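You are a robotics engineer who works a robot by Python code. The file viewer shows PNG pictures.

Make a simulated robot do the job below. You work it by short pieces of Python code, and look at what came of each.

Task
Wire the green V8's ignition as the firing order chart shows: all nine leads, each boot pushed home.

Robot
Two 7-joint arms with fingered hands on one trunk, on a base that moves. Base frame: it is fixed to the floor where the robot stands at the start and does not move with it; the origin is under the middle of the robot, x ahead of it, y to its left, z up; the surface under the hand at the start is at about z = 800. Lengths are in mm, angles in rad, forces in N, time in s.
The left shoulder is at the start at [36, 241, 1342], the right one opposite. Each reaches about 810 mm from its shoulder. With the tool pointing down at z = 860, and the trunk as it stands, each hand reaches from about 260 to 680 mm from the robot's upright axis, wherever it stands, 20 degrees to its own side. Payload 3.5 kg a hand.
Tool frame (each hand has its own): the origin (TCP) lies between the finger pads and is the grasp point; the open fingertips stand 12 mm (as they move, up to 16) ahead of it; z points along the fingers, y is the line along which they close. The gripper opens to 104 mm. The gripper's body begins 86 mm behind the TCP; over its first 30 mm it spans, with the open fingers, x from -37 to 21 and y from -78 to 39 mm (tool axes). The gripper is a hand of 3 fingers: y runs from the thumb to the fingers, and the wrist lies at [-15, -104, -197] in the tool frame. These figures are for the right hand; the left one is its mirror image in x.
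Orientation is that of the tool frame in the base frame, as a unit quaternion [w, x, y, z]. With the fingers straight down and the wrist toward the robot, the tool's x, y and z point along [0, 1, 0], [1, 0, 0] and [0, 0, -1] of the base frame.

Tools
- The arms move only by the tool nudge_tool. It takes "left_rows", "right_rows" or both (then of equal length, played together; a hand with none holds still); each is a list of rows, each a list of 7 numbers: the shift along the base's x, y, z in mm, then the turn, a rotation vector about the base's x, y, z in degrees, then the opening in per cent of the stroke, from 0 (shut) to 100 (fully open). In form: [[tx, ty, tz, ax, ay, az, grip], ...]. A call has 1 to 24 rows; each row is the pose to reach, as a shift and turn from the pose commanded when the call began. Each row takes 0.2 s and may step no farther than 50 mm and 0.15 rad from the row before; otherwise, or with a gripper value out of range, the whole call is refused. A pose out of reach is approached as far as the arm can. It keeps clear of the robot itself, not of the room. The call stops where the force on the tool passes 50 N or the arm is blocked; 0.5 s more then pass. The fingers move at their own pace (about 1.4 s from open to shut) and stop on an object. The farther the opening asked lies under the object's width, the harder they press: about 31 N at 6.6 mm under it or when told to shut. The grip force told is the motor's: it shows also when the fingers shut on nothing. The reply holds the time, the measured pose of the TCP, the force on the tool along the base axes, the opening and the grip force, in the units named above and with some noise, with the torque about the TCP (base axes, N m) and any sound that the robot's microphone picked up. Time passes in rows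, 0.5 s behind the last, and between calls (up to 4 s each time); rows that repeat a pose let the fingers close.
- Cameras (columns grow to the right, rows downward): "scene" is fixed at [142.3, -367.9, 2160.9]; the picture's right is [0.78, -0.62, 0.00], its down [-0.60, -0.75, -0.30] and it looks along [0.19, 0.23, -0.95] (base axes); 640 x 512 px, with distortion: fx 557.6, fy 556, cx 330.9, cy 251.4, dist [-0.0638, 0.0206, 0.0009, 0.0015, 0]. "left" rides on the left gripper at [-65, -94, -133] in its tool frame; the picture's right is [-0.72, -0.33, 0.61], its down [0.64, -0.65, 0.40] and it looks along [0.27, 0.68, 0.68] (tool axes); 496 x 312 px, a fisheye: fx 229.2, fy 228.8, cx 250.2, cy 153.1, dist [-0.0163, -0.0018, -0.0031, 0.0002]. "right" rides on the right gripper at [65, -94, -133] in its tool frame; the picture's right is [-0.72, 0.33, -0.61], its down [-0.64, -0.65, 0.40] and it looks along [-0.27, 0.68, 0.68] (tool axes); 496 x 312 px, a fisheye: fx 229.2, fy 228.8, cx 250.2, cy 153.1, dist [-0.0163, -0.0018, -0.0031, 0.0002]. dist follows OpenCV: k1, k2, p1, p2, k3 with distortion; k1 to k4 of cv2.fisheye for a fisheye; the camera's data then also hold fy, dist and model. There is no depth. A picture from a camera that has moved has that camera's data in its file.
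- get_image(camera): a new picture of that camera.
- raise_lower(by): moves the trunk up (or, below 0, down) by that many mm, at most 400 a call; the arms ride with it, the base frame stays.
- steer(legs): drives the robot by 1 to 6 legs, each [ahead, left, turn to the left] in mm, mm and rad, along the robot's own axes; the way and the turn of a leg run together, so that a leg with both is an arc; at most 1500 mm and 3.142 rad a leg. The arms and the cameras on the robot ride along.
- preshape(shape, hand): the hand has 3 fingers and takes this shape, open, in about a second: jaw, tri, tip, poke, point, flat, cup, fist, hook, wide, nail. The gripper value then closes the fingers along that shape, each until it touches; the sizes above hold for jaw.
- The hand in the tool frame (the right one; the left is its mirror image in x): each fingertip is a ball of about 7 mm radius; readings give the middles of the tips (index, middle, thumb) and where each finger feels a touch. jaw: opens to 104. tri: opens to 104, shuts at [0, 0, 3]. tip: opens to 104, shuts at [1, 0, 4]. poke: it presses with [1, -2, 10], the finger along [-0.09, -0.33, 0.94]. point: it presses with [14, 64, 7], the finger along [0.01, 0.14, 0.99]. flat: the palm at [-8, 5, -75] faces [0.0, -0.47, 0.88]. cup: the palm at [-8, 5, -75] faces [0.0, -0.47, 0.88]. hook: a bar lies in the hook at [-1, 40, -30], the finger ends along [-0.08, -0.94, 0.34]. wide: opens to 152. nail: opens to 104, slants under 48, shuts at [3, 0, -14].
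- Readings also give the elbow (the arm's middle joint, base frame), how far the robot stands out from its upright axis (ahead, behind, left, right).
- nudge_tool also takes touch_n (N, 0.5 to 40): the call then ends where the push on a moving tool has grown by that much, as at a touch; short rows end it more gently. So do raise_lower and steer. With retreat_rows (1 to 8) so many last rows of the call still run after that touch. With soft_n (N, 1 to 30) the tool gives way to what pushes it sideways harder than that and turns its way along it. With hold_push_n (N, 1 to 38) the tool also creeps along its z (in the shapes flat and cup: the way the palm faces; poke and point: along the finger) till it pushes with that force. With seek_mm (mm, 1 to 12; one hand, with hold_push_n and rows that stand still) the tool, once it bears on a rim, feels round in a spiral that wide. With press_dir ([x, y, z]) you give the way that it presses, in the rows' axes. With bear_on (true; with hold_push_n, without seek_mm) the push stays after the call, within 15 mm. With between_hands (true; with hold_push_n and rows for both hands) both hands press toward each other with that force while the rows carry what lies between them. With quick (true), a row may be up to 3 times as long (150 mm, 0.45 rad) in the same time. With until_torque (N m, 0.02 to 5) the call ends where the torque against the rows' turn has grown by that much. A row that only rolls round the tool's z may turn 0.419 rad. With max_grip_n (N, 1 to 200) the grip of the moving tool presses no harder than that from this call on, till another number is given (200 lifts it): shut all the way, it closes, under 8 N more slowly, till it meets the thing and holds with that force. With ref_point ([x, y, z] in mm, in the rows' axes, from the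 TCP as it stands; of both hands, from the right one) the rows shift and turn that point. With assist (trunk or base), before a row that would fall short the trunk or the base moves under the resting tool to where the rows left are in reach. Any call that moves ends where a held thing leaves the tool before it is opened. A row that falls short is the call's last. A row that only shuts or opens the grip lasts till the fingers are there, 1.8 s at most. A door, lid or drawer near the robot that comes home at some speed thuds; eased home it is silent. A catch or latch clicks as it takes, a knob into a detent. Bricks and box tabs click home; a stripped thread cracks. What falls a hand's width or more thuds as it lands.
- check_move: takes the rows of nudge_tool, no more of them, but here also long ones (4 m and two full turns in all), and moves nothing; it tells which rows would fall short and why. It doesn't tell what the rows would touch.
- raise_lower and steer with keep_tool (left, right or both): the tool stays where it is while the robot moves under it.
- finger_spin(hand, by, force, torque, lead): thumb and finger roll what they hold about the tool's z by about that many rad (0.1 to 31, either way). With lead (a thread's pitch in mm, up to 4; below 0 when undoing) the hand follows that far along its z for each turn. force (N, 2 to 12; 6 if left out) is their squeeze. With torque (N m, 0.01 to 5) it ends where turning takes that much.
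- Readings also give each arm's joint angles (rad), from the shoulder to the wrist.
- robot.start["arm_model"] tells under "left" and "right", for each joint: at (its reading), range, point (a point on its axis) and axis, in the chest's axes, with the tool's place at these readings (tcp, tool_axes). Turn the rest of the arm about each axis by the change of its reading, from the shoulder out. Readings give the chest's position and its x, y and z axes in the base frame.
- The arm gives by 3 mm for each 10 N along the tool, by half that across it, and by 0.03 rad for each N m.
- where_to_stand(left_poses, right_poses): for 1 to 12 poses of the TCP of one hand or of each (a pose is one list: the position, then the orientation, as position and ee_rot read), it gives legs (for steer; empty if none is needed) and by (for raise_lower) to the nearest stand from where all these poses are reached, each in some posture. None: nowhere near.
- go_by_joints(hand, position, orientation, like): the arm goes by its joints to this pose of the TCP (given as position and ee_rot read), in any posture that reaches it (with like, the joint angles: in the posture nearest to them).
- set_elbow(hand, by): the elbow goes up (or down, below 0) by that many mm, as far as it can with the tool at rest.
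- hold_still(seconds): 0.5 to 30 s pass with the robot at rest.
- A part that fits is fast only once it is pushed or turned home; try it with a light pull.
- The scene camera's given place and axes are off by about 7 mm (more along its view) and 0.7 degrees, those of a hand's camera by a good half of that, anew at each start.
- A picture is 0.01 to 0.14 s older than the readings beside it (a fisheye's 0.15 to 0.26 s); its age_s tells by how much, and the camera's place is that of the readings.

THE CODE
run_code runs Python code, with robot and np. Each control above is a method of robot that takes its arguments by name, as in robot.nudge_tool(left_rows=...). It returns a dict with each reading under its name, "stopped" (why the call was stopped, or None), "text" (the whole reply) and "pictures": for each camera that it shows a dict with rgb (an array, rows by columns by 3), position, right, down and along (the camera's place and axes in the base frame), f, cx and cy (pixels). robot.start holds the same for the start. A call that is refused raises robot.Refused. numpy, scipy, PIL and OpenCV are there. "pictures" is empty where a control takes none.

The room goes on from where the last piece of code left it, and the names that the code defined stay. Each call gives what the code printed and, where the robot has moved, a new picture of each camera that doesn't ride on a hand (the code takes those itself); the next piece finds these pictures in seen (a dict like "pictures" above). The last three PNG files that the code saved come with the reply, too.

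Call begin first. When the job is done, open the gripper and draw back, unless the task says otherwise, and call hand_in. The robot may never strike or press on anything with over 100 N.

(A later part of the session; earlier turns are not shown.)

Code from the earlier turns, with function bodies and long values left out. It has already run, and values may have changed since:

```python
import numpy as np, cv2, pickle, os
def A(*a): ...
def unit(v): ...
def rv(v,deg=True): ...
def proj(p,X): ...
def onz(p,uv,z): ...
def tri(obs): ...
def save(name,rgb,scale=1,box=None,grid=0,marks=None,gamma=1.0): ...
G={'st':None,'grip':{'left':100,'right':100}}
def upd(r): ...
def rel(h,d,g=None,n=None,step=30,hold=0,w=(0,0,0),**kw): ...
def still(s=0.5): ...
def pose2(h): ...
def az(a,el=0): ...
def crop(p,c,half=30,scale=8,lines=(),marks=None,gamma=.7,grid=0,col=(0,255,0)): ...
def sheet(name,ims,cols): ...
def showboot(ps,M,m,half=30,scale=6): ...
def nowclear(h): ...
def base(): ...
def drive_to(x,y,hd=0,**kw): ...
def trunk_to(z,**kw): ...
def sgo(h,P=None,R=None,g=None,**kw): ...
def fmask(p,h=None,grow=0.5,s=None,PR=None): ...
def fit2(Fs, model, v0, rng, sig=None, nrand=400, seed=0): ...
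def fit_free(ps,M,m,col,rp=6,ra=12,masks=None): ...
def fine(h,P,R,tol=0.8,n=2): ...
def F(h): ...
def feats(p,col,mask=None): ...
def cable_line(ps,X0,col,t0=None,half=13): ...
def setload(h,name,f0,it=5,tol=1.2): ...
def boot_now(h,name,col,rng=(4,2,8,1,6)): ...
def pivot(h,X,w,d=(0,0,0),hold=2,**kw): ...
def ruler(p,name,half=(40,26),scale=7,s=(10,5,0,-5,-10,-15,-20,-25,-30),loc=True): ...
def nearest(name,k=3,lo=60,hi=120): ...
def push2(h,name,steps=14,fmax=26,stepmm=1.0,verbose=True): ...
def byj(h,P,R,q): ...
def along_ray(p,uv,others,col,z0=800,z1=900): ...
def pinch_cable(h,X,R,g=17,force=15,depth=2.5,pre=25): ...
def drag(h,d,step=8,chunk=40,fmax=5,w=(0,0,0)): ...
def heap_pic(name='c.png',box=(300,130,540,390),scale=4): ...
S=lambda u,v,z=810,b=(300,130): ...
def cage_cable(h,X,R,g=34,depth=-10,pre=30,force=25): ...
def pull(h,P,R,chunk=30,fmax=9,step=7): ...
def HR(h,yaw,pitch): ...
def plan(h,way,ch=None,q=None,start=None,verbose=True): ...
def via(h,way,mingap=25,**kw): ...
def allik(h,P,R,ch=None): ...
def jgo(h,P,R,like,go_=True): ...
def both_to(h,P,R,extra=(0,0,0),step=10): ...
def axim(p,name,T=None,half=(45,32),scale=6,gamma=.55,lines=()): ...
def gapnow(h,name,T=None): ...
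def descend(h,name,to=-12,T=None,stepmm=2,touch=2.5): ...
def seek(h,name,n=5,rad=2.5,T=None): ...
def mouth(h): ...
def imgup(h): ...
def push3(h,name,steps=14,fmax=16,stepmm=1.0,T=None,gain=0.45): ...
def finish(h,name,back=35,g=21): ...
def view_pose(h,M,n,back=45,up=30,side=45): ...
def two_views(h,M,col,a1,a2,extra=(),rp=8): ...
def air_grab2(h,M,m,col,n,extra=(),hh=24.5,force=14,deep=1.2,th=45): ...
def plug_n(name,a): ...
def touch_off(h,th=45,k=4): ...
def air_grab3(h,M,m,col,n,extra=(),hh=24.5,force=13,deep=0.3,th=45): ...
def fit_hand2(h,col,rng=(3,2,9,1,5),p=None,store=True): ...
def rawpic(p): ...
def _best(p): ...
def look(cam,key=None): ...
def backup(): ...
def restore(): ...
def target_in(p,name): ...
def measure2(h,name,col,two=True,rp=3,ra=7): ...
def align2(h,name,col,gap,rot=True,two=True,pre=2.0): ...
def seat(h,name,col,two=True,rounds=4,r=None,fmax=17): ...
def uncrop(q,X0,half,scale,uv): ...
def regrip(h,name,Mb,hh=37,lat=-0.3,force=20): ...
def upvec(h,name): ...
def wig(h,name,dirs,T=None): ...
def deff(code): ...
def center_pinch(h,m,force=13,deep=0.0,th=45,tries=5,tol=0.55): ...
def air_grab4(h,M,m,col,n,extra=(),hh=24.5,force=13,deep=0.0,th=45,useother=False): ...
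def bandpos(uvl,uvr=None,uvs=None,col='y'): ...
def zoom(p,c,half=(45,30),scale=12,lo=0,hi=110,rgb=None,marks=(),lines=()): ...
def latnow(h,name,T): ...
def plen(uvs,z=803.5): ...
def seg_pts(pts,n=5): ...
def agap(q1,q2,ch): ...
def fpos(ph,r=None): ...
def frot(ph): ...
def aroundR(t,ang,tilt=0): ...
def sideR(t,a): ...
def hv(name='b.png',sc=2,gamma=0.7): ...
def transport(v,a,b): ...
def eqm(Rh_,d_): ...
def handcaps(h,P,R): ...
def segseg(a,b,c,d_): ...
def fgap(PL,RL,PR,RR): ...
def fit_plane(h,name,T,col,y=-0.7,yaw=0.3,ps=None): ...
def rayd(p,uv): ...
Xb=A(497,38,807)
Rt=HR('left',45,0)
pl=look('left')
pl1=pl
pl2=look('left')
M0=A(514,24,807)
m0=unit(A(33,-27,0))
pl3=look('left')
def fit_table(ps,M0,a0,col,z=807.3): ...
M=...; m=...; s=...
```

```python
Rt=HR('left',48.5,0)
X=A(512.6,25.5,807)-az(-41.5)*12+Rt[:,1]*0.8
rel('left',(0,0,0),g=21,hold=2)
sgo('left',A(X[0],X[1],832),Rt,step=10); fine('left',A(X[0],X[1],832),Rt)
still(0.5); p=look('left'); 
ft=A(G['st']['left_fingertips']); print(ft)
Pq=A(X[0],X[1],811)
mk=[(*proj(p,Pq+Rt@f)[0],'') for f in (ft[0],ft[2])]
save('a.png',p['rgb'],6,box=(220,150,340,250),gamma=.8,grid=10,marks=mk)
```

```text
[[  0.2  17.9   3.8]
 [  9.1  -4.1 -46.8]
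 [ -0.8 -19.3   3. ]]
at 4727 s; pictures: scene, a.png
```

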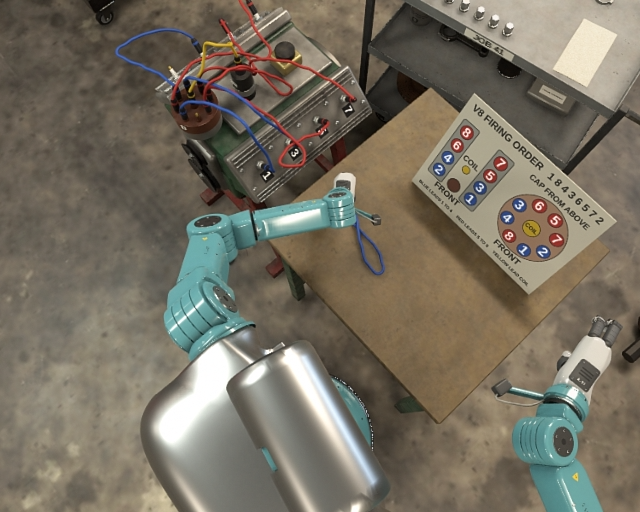

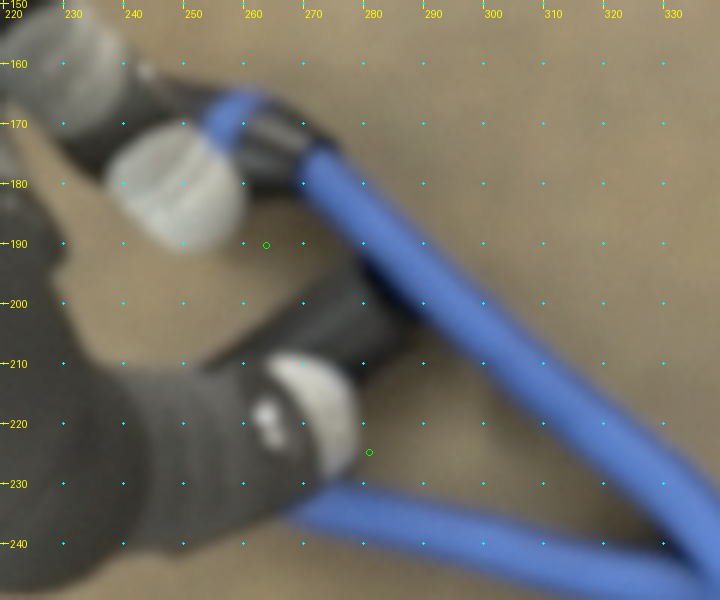

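```python
rel('left',(0,0,-12),n=3,hold=1,touch_n=2.5); print(pose2('left')[0],F('left'))
o=rel('left',(0,0,-12),n=8,hold=2,touch_n=2.5); print(pose2('left')[0],F('left'),G['st']['left_touch'])
still(0.5); p=look('left')
save('a.png',p['rgb'],6,box=(220,150,340,250),gamma=.8,grid=10)
```

```text
[505.6   32.84 821.08] [-0.1  0.3  0.2]
STOPPED: stopped in row 8 (left hand): the force on the tool changed by as much as was asked; the commanded pose now lies on the row's line, as far along as the tool got
[505.7   32.97 811.92] [0.9 0.  0.3] [[-3.6, 20.2, 11.5], None, None]
at 4731 s; pictures: scene, a.png
```

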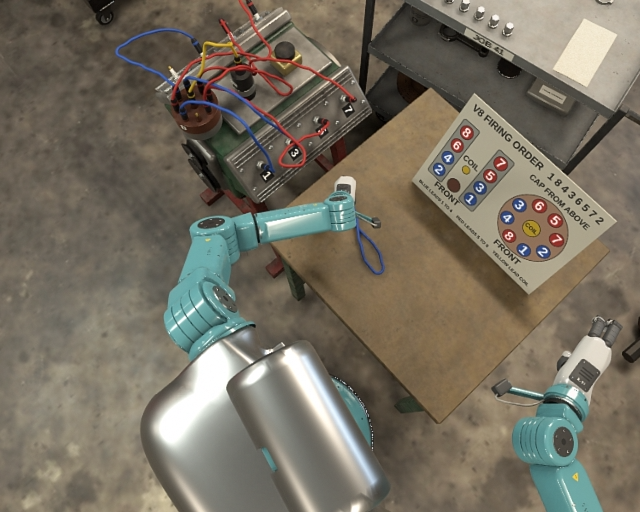

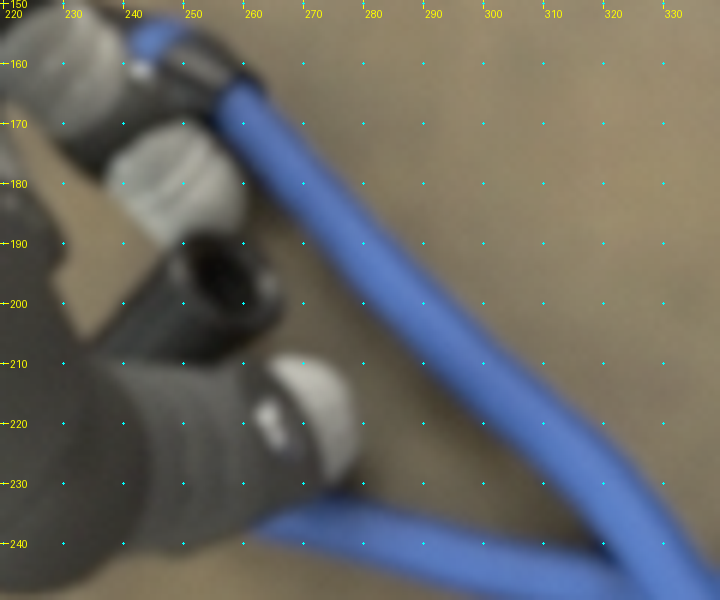

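```python
p0=p
rel('left',(0,0,0),g=26,hold=1)
rel('left',(0,0,60),step=6)
sgo('left',A(490,0,880),Rt,step=10)
still(1.0); pl1=look('left')
sgo('left',A(470,-10,900),HR('left',20,0),step=10)
still(0.8); pl2=look('left')
sheet('a.png',[np.array(save(None,q['rgb'],4,box=(190,120,400,290),gamma=.8,grid=10)) for q in (pl1,pl2)],2)
```

```text
at 4739 s; pictures: scene, a.png
```

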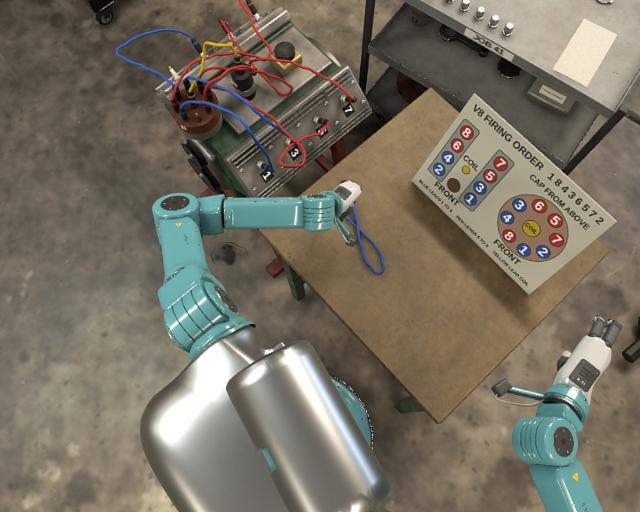

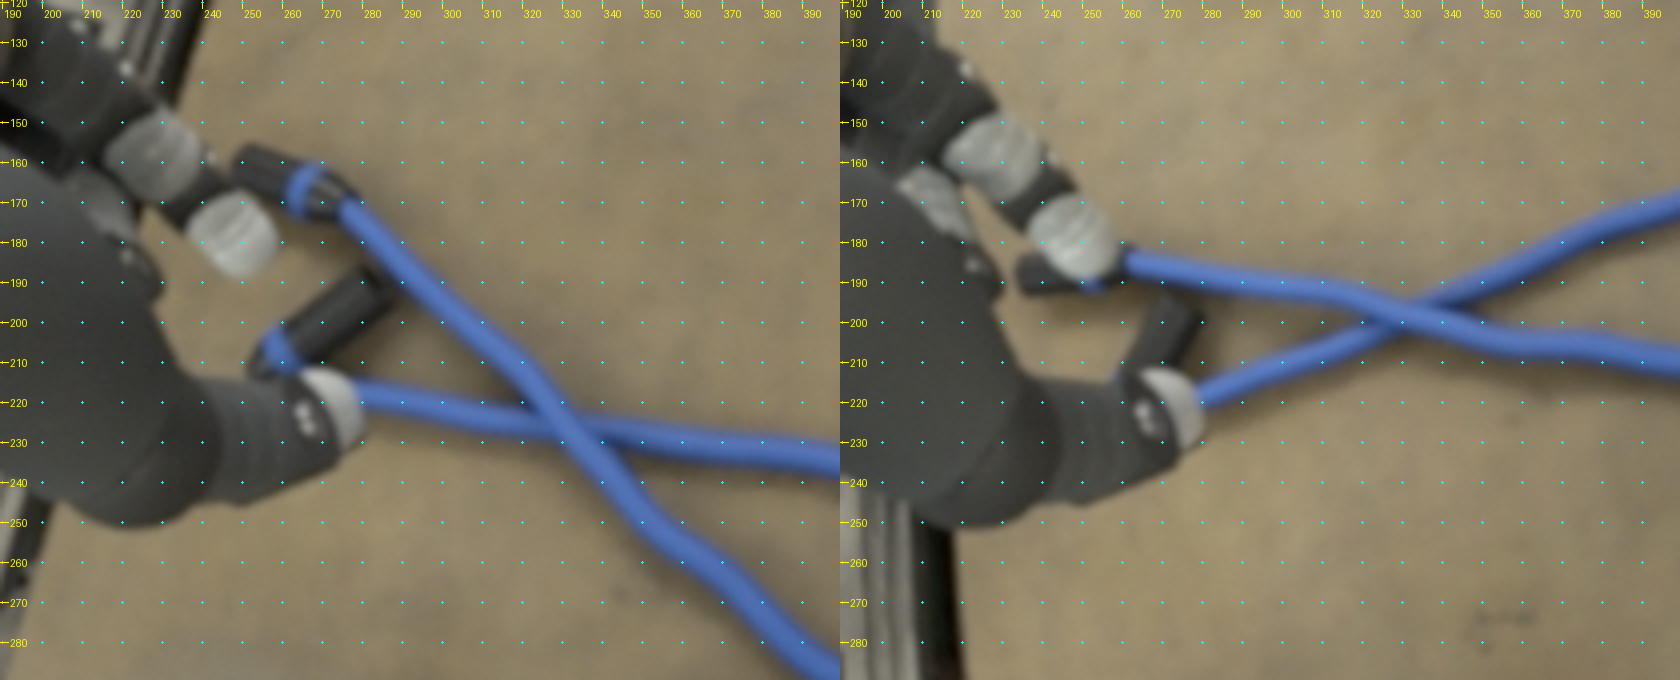

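```python
sgo('left',A(500,45,880),HR('left',0,0),step=12); 
upd(robot.preshape(shape='jaw',hand='left')); G['grip']['left']=30
rel('left',(0,0,0),g=40,hold=3)
still(0.5); pl3=look('left')
sgo('left',A(500,70,870),HR('left',-10,0),step=12); still(0.6); pl4=look('left')
M,m,s=fit_free([pl1,pl3,pl4],A(533,88,809),az(85),'b',rp=8,ra=12); print(M,m,s)
for P_ in ([pl1],[pl3],[pl4]):
    M_,m_,v,s=fit_table(P_,M,85,'b'); print(v.round(1),round(s))
sheet('b.png',showboot([pl1,pl3,pl4],M,m,40,5),3)
```

```text
[539.31  86.86 807.87] [0.19 0.98 0.01] 32.14918502601011
[539.4  87.4  79.2] 29
[539.6  87.   78.1] 33
[539.5  86.7  78.7] 35
at 4746 s; pictures: scene, b.png
```

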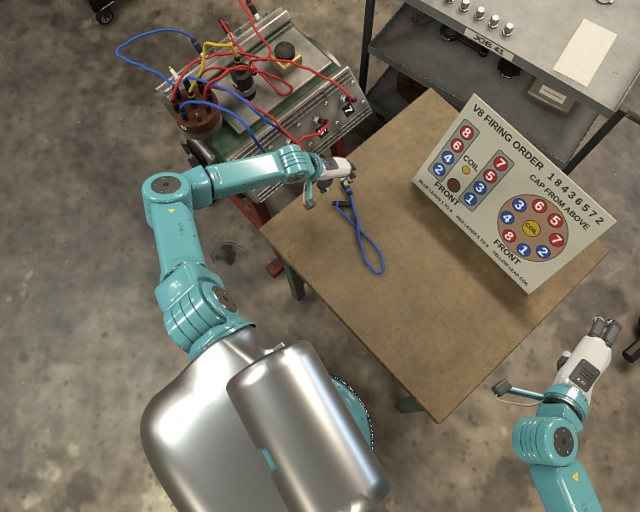

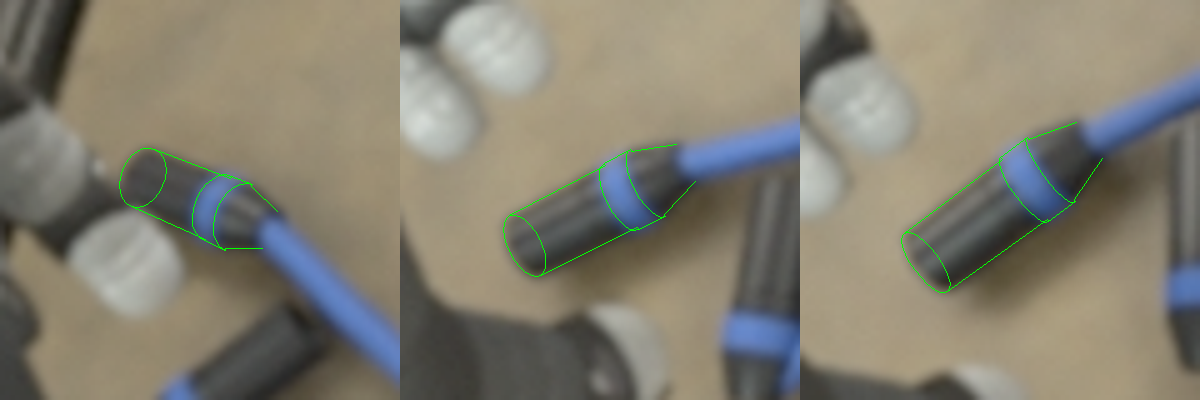

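```python
Rt=HR('left',-11,0)
X=A(539.4,87,807)-az(79)*20
table_pinch('left',X,Rt,g=26,force=10)
print(pose2('left')[0],G['st']['left_touch'],G['st']['left_grip_width'])
p=look('left'); save('a.png',p['rgb'],4,box=(190,120,400,290),gamma=.8,grid=10)
```

```text
STOPPED: stopped in row 8 (left hand): the force on the tool changed by as much as was asked; the commanded pose now lies on the row's line, as far along as the tool got
stopped in row 8 (left hand): the force on the tool changed by as much as was asked; the commanded pose now lies on the row's line, as far along as the tool got [534.9  69.8 813. ] [-0.8  0.2  1.1]
10 left w 13.0 gf 10.3 tips [[-5.2, 13.2, 4.6], [10.9, 11.7, 3.9], [0.9, -12.9, 2.5]] touch [[-5.9, 8.1, 4.3], [11.4, 5.6, 3.0], [0.1, -8.0, 2.7]]
[-0.27 -0.41  0.32]
left tip spread 26.2 gf 10.5
[535.22  69.78 813.01] [[-5.7, 7.3, 4.2], [10.9, 6.2, 3.8], [0.3, -8.6, 3.2]] 12.3
at 4753 s; pictures: scene, a.png
```

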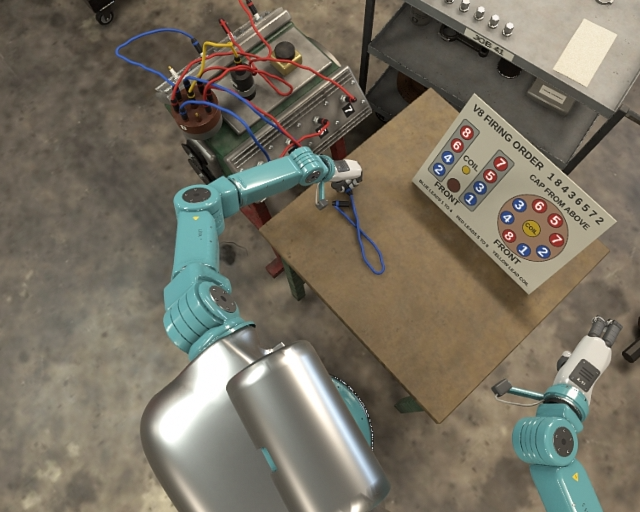

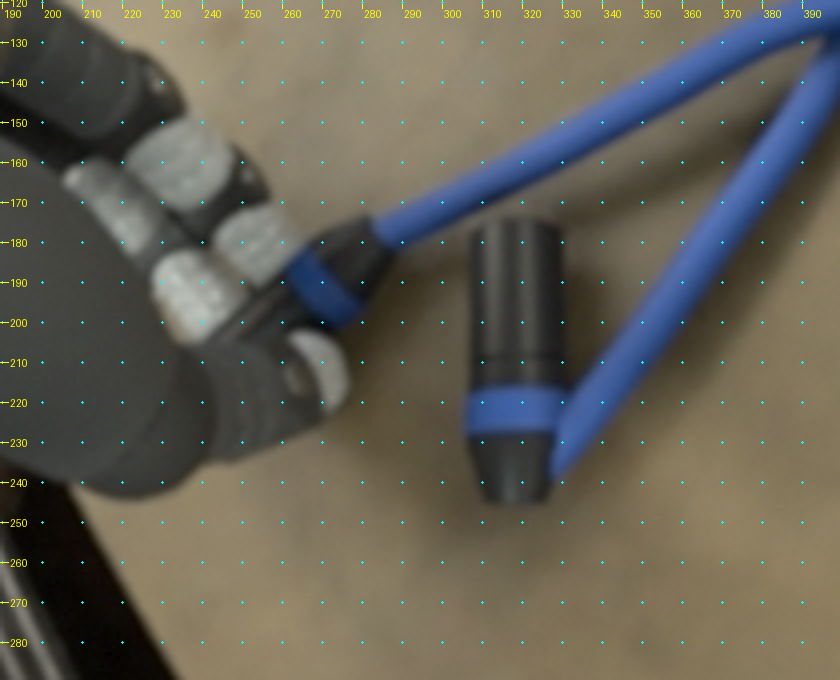

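```python
pull('left',A(535,40,900),Rt,chunk=45,fmax=5,step=9)
pull('left',A(520,-20,1020),Rt,chunk=45,fmax=5,step=9)
still(0.8)
ps=hv(); sc=look('scene'); save('a.png',sc['rgb'],4,box=(270,130,450,320),gamma=.8,grid=20)
```

```text
[536.  59. 843.] [-0.1 -0.3  0.1] [0.1 0.2 0.3] sp 24.9  96
[534.  49. 870.] [-0.2  0.2 -0. ] [ 0.   0.  -0.3] sp 24.9  122
[534.  41. 901.] [-0.4 -0.2  0.1] [-0.1  0.1  0.2] sp 26.8  153
[528.  19. 941.] [-0.5 -0.1 -0.1] [-0.2  0.2  0.1] sp 26.1  193
[527.  -0. 980.] [ 0.3 -0.5 -0.3] [ 0.2  0.2 -0.1] sp 26.1  221
[ 518.  -18. 1020.] [ 0.2 -0.  -0.3] [ 0.3  0.5 -0.1] sp 25.7  248
at 4762 s; pictures: scene, b.png, a.png
```

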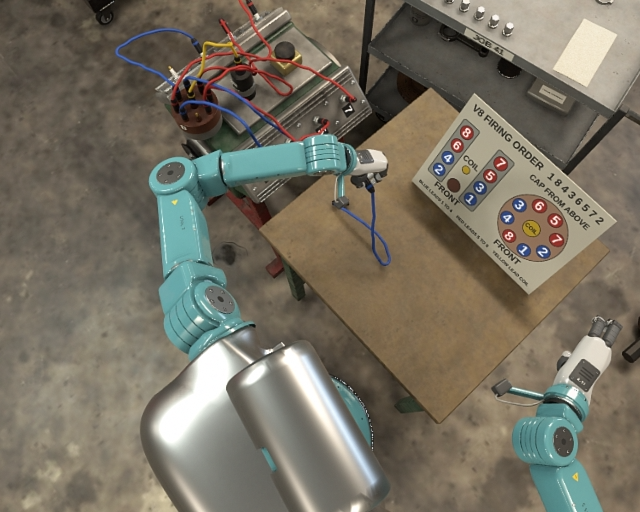

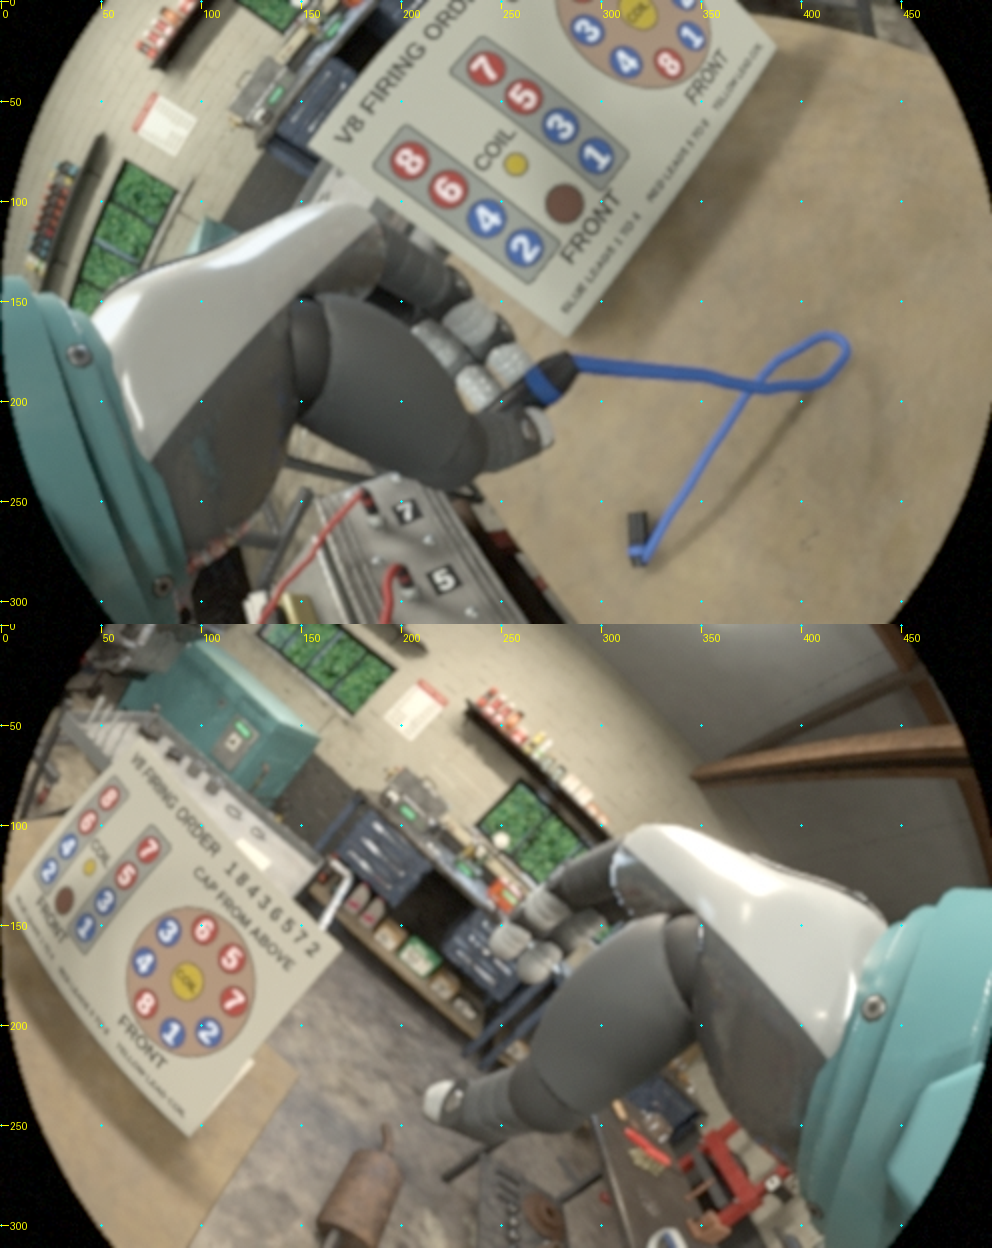

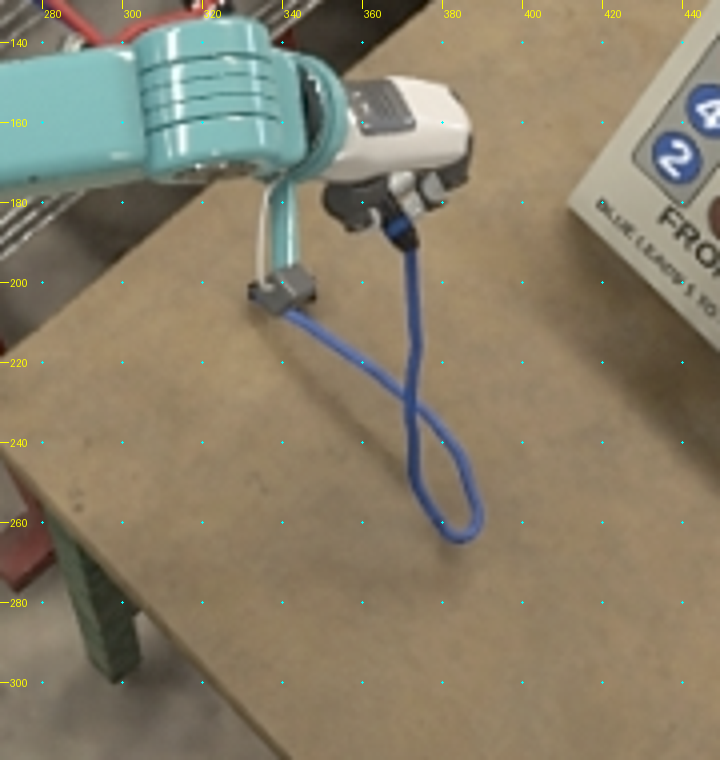

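```python
pull('left',A(520,-150,1080),HR('left',-11,8),chunk=50,fmax=5,step=10)
pull('left',A(520,-290,1110),HR('left',-11,15),chunk=50,fmax=5,step=10)
still(1.0)
ps=hv(); sc=look('scene'); save('a.png',sc['rgb'],3,box=(290,170,530,400),gamma=.8,grid=20)
print(G['st']['left_joint angles'])
```

```text
[ 519.  -61. 1041.] [-0.5  0.5 -0.3] [ 0.3 -0.   0.5] sp 25.5  264
[ 519. -107. 1059.] [-0.4  0.1 -0.5] [0.  0.3 0.1] sp 25.5  278
[ 521. -149. 1081.] [-0.4 -0.5 -0.6] [ 0.1  0.  -0.1] sp 26.0  294
[ 520. -197. 1089.] [ 0.   0.3 -0.5] [ 0.3 -0.  -0.2] sp 26.0  300
[ 520. -244. 1101.] [-0.   0.1 -0.2] [-0.3 -0.1  0.2] sp 26.0  288
[ 519. -290. 1110.] [-0.2  0.3 -0.3] [ 0.1  0.  -0. ] sp 26.4  283
[0.997, 0.445, -0.908, 2.152, 0.372, -1.674, 0.918]
at 4774 s; pictures: scene, b.png, a.png
```

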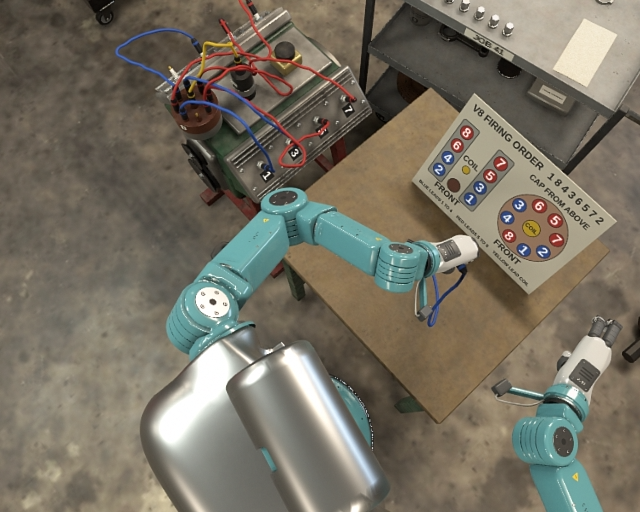

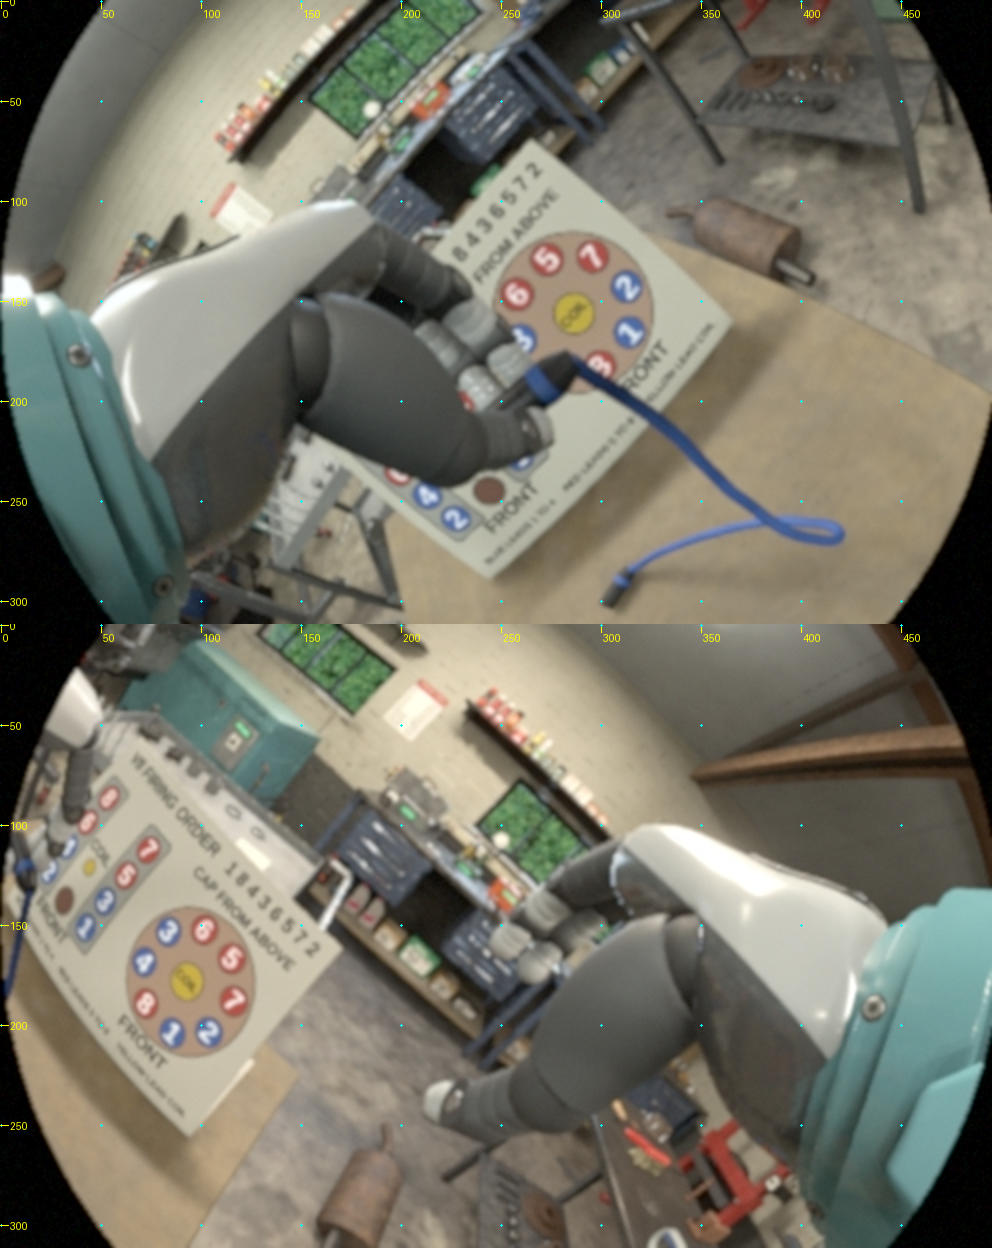

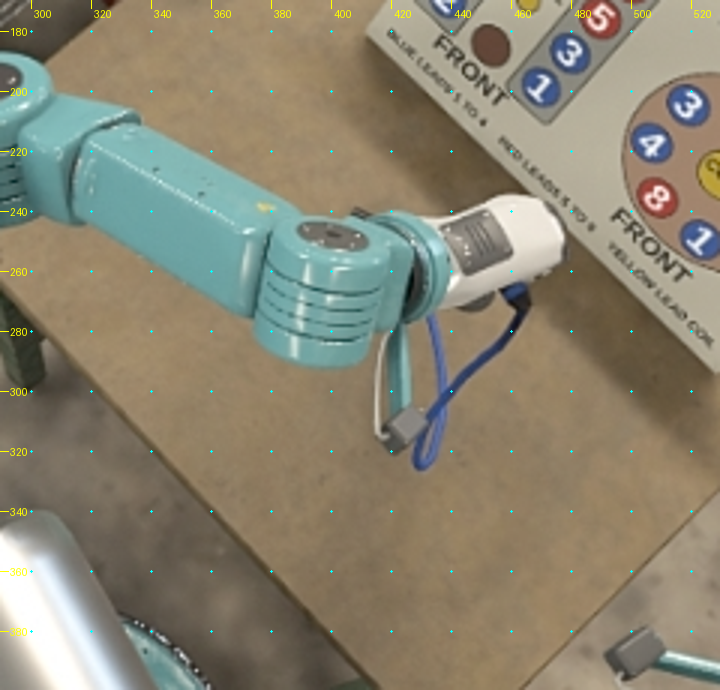

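```python
pl=ps[0]
print(tri([(pl,(420,267)),(sc,(430,325))]))
print(onz(pl,(316,286),808),onz(pl,(303,301),807))
for uv in [(330,277),(345,270),(360,265),(375,261),(395,260)]:
    print(uv,along_ray(pl,uv,[sc],'b',800,980))
for uv in [(310,197),(335,215),(360,242),(400,269)]:
    print(uv,along_ray(pl,uv,[sc],'b',850,1120))
```

```text
(array([ 439.63, -346.34,  911.85]), array([[-0.04, -0.27],
       [-0.49, -0.02]]))
[ 572.21 -188.29  808.  ] [ 563.15 -148.83  807.  ]
(330, 277) []
(345, 270) [array([ 536.1, -262.1,  860. ])]
(360, 265) [array([ 525.7, -285.3,  856.5])]
(375, 261) [array([ 503. , -308.7,  882.5])]
(395, 260) [array([ 478.9, -330.1,  889.5])]
(310, 197) [array([ 507.2, -318. , 1081. ]), array([ 502.6, -318.5, 1086. ]), array([ 497.1, -319.1, 1092. ]), array([ 481.3, -320.7, 1109. ])]
(335, 215) [array([ 485.8, -322. , 1070. ])]
(360, 242) [array([ 491.9, -317.5,  992.5])]
(400, 269) [array([ 467.4, -326.7,  873. ])]
at 4774 s; pictures: none, as the robot has not moved
```

```python
Rq=HR('left',25,20)
o=plan('left',[(A(590,-300,1125),Rq)])
if o is not None:
    pull('left',A(590,-300,1125),Rq,chunk=25,fmax=5,step=6)
still(1.0)
pl=look('left'); sc=look('scene'); save('a.png',sc['rgb'],3,box=(290,170,530,400),gamma=.8,grid=20); save('b.png',pl['rgb'],2,gamma=.8,grid=50)
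print(G['st']['left_joint angles'])
```

```text
left path: margin 0.04 clear 283 armgap 75 [ 1.2  0.1 -1.1  1.7  0.1 -2.   1.3]
[ 544. -292. 1117.] [-0.   0.2 -0.7] [-0.4 -0.2 -0. ] sp 26.1  290
[ 566. -297. 1120.] [ 0.1 -0.1 -0.5] [-0.1  0.1  0.2] sp 26.1  295
[ 589. -298. 1126.] [ 0.1  0.3 -0.3] [ 0.6 -0.2  0. ] sp 26.1  285
[1.154, 0.106, -1.026, 1.679, -0.028, -1.965, 1.241]
at 4781 s; pictures: scene, a.png, b.png
```

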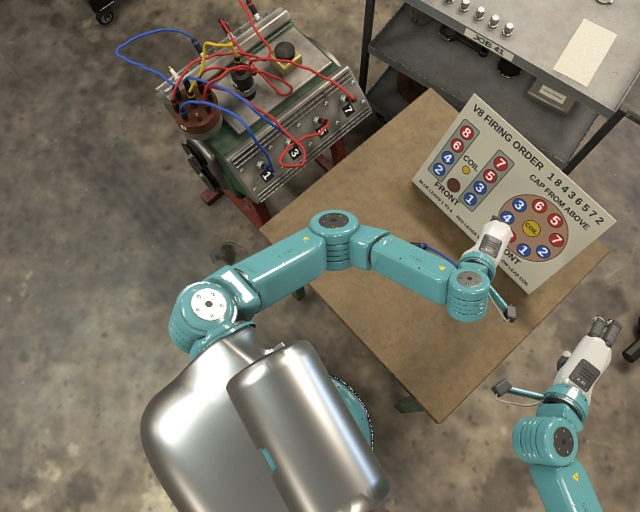

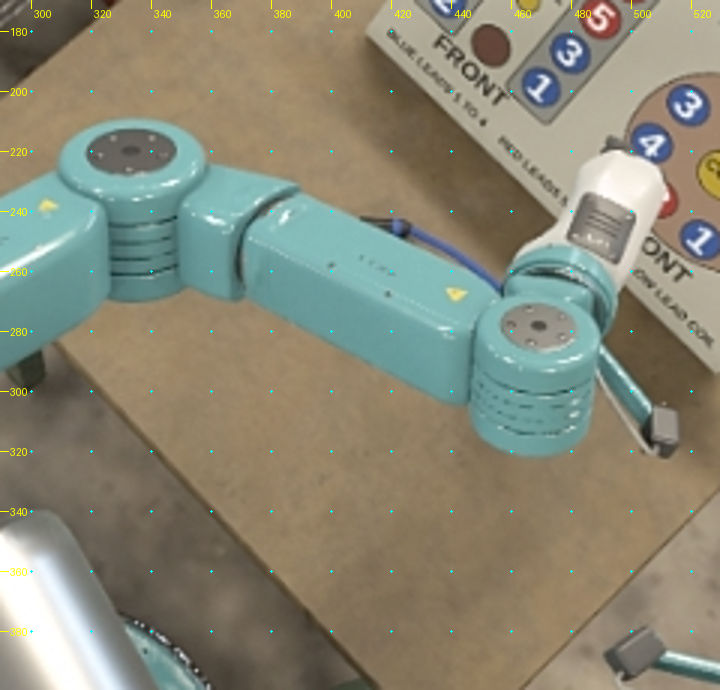

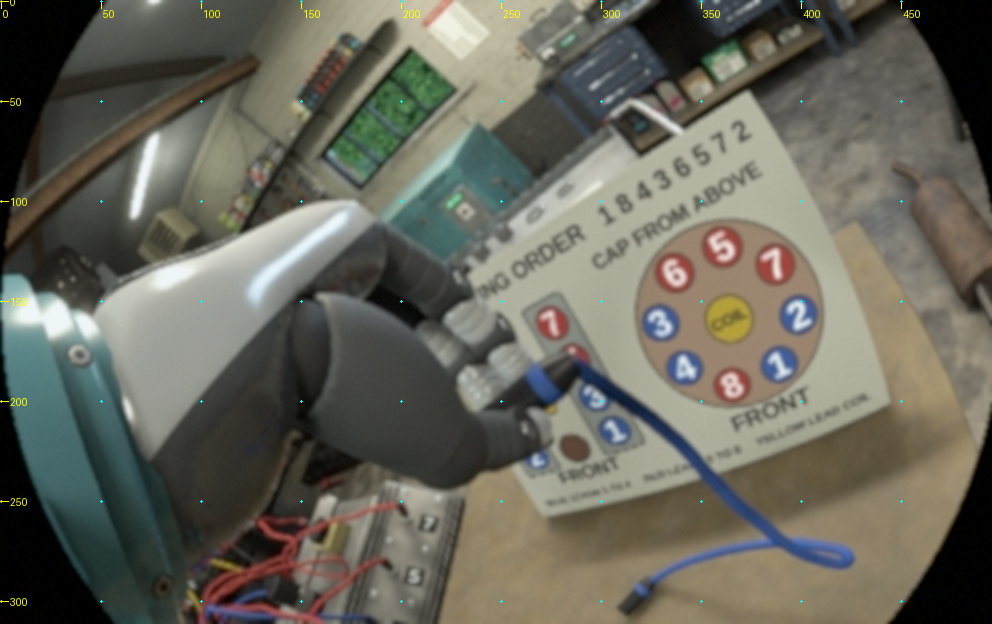

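```python
print(onz(pl,(324,290),809),onz(pl,(311,304),807))
print(tri([(pl,(324,290)),(sc,(426,246))]),tri([(pl,(311,304)),(sc,(410,243))]))
for uv in [(335,284),(345,279),(355,275),(365,272)]:
    print(uv,along_ray(pl,uv,[sc],'b',800,980))
print(pose2('right')[0],G['st']['right_joint angles'])
via('right',[(A(500,-590,1000),HR('right',5,35)),(A(440,-440,930),HR('right',10,40))])
still(0.6); ps=hv()
```

```text
[ 592.71 -184.97  809.  ] [ 564.11 -158.08  807.  ]
(array([ 591.62, -186.65,  811.63]), array([[ 0.07,  0.22],
       [ 0.16, -0.23]])) (array([ 565.9 , -154.39,  801.88]), array([[-0.15, -0.43],
       [-0.27,  0.45]]))
(335, 284) [array([ 584.1, -245.4,  883.5])]
(345, 279) [array([ 597. , -251.8,  860. ])]
(355, 275) [array([ 612.5, -254.7,  822. ]), array([ 600.5, -271.2,  863.5])]
(365, 272) [array([ 618.5, -270.1,  810. ])]
[ 547.76 -533.05 1233.01] [1.511, 0.97, -1.234, 2.292, 0.52, -1.244, 1.21]
right path: margin 0.14 clear 155 armgap 81 [ 0.4  0.6 -1.3  2.1 -0.9 -1.1  1.5]
  off right 5.9 mm 0.6 deg
  off right 4.2 mm 0.2 deg
at 4788 s; pictures: scene, b.png
```

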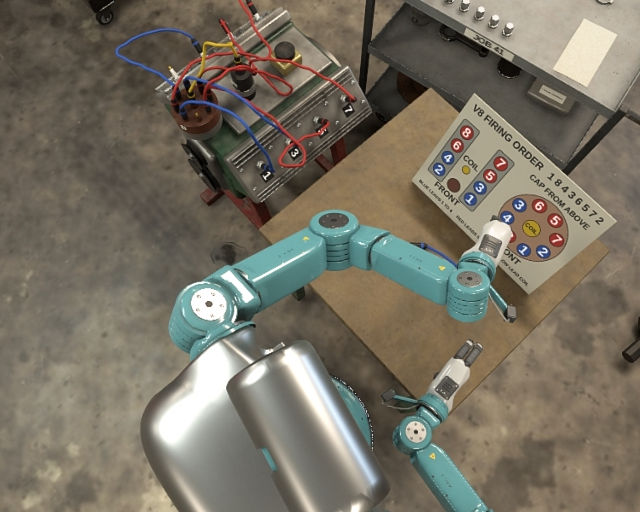

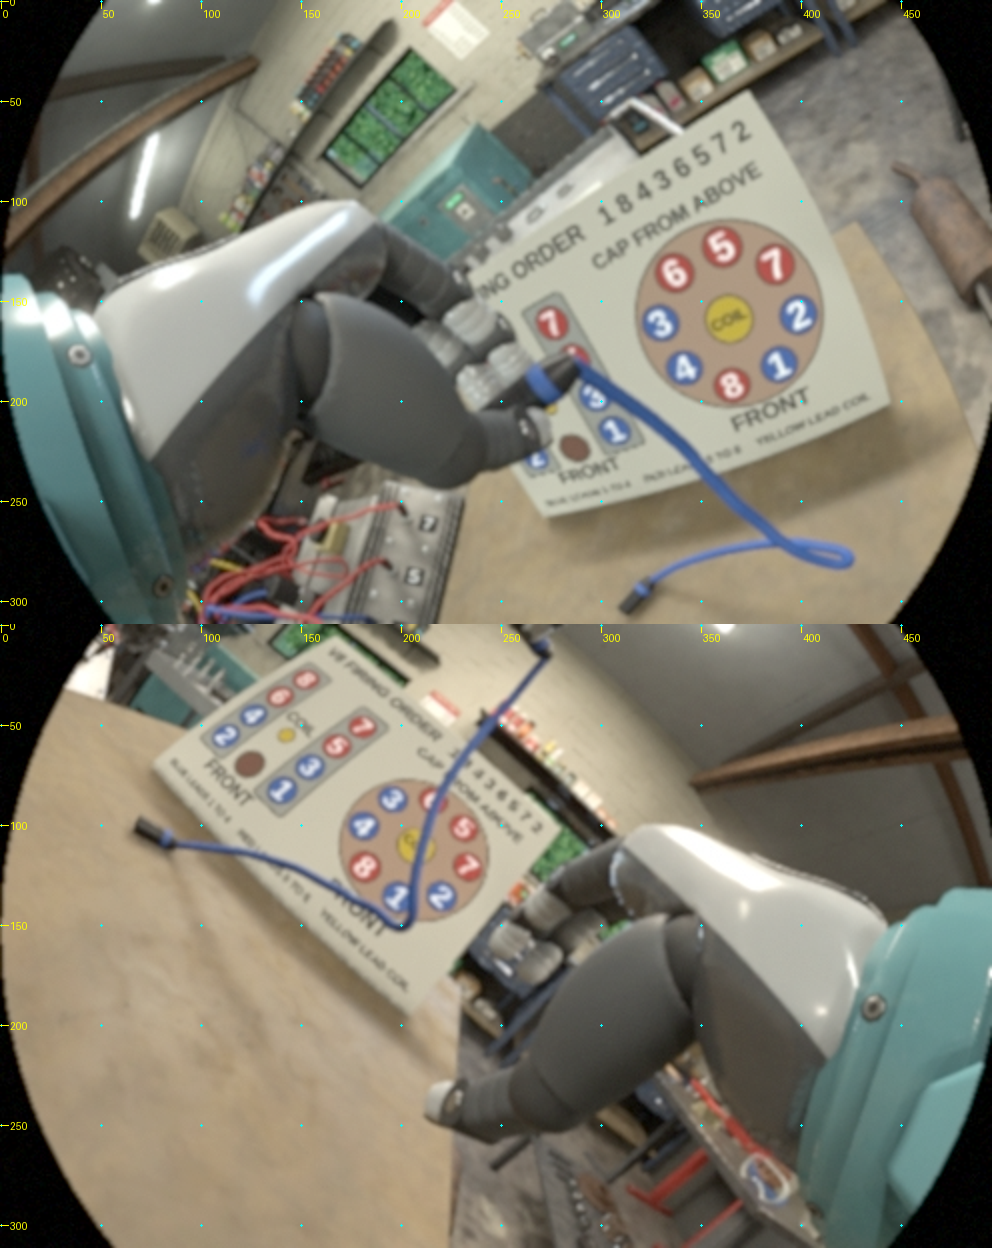

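```python
pl,pr=ps
print(tri([(pl,(325,289)),(pr,(88,109))]),tri([(pl,(424,279)),(pr,(201,151))]))
pts=[]
for uv in [(95,110),(105,111),(115,112.5),(125,115),(135,118),(145,122),(160,129),(175,138)]:
    c=along_ray(pr,uv,[pl],'b',800,960); print(uv,c)
    if len(c): pts.append(c[0])
```

```text
(array([ 594.99, -187.53,  809.48]), array([[-0.28,  0.09],
       [ 0.16,  0.22]])) (array([ 562.37, -387.81,  902.54]), array([[-0.33,  0.03],
       [ 0.22,  0.23]]))
(95, 110) [array([ 595.3, -201.1,  818.5])]
(105, 111) [array([ 598.3, -218.2,  830. ])]
(115, 112.5) [array([ 599.6, -235.7,  841. ])]
(125, 115) [array([ 600.2, -253.6,  850.5])]
(135, 118) [array([ 747.3, -210.8,  809.5]), array([ 600.6, -271.2,  859. ])]
(145, 122) [array([ 683.2, -259.7,  840. ]), array([ 599.3, -289.6,  866.5])]
(160, 129) [array([ 623.1, -309.4,  868.5]), array([ 597.1, -316.6,  876. ])]
(175, 138) [array([ 586.2, -345.5,  885. ])]
at 4788 s; pictures: none, as the robot has not moved
```

```python
X0=A(600.3,-259,853); t=unit(A(-.02,.9,-.44))
def RfromT(t,ang):
    dn=unit(A(0,0,-1.)+t*t[2]); fw=np.cross(dn,t); fw=fw*np.sign(fw[0])
    z=dn*np.cos(np.radians(ang))+fw*np.sin(np.radians(ang))
    return np.array([t,np.cross(z,t),z]).T
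Rc=RfromT(t,38); print(Rc)
trunk_to(1240,keep_tool='both')
print(G['st']['left_joint angles'])
o=plan('right',[(A(470,-330,935),Rc),(X0-Rc[:,2]*60,Rc),(X0+Rc[:,2]*8,Rc)])
```

```text
[[-0.02  0.78  0.62]
 [ 0.9   0.29 -0.33]
 [-0.44  0.55 -0.71]]
[1.501, 0.199, -1.264, 1.716, 0.377, -2.007, 1.499]
right path fails in leg 2 [ 605. -262.  847.] [ 0.91 -0.38 -1.57  0.63 -0.57 -1.16  1.42]
at 4791 s; pictures: scene
```

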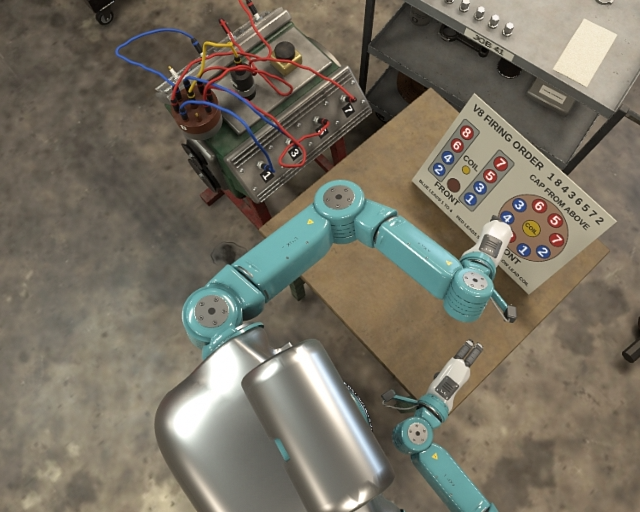

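```python
def tiltR(R,a): return R@rv((0,a,0))
Rc=tiltR(RfromT(t,40),18); print(Rc)
o=plan('right',[(A(470,-340,935),Rc),(X0-Rc[:,2]*60,Rc),(X0+Rc[:,2]*8,Rc)])
```

```text
[[-0.22  0.76  0.61]
 [ 0.95  0.3  -0.03]
 [-0.2   0.58 -0.79]]
right path: margin 0.25 clear 63 armgap 151 [ 0.8 -0.1 -1.3  1.  -0.7 -0.9  1.4]
at 4791 s; pictures: none, as the robot has not moved
```

```python
via('right',[(A(470,-340,935),Rc),(X0-Rc[:,2]*50,Rc)])
rel('right',(0,0,0),g=38,hold=3)
still(0.8); pr2=look('right'); pl2=look('left')
X,t2,info=cable_line([pr2,pl2,pr],X0,'b',t); print(X,t2,info)
sheet('a.png',[crop(q,proj(q,X)[0],50,5,lines=[proj(q,np.array([X-t2*20,X+t2*20]))]) for q in (pr2,pl2)],2)
save('b.png',pr2['rgb'],2,gamma=.8,grid=50)
print(tri([(pl2,(325,289)),(pr,(88,109))])[0])
```

```text
right path: margin 0.33 clear 108 armgap 151 [ 0.7 -0.1 -1.3  1.3 -0.6 -1.1  1.2]
[ 598.9  -258.58  853.8 ] [ 0.01  0.89 -0.45] {'sc': [0.89, 0.89, 0.49], 'cond': 0.49, 'res': array([ 0.3, -0.1, -0.3])}
[ 595.02 -187.48  809.47]
at 4798 s; pictures: scene, a.png, b.png
```

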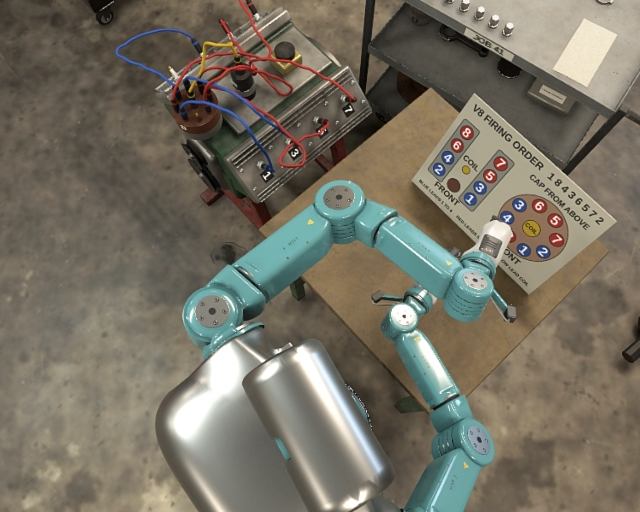

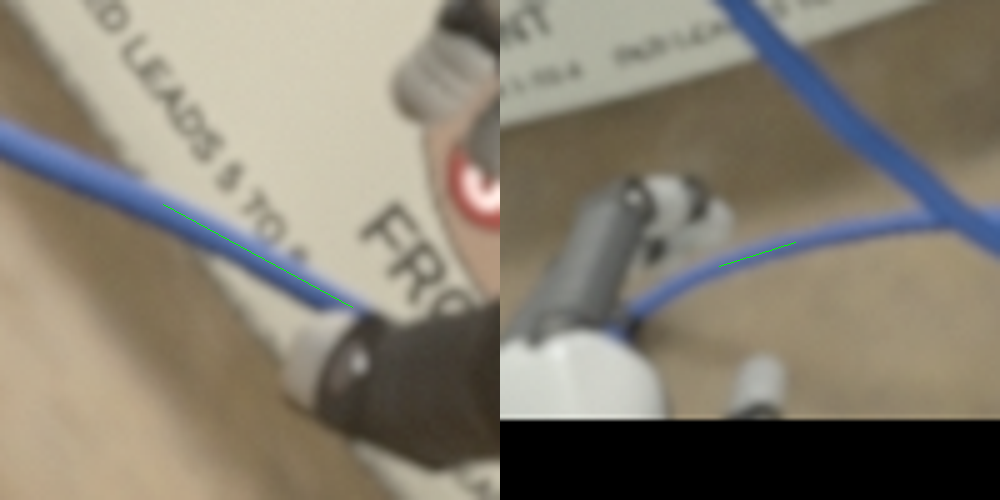

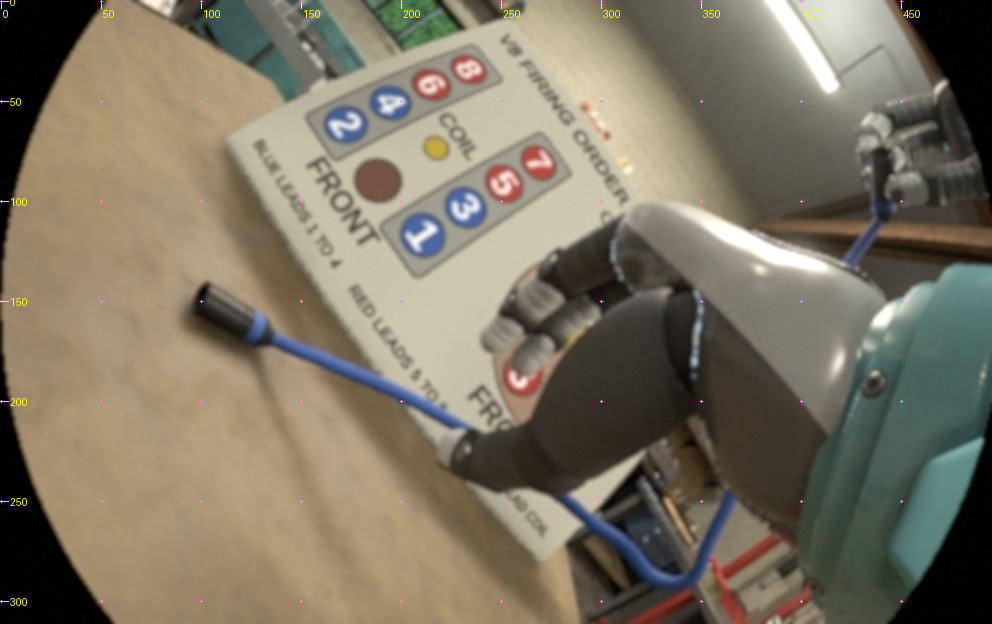

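```python
cage_cable('right',X,Rc,g=38,depth=-7.5,force=18)
print(G['st']['right_fingertips'],G['st']['right_touch'],G['st']['right_grip_force'],F('right'),F('left'))
ps=hv()
```

```text
off aim [-0.8  1.8  0.9] [ 0.4  0.2 -0.4]
18 right w 0.0 gf 18.3 tips [[5.5, 2.5, 4.3], [-10.4, 0.7, 3.1], [-0.2, -6.7, 3.2]] touch None
right tip spread 8.3 gf 18.3
Traceback (most recent call last):
  File "code690", line 2, in <module>
    print(G['st']['right_fingertips'],G['st']['right_touch'],G['st']['right_grip_force'],F('right'),F('left'))
                                      ~~~~~~~^^^^^^^^^^^^^^^
KeyError: 'right_touch'
at 4805 s; pictures: scene, a.png
```

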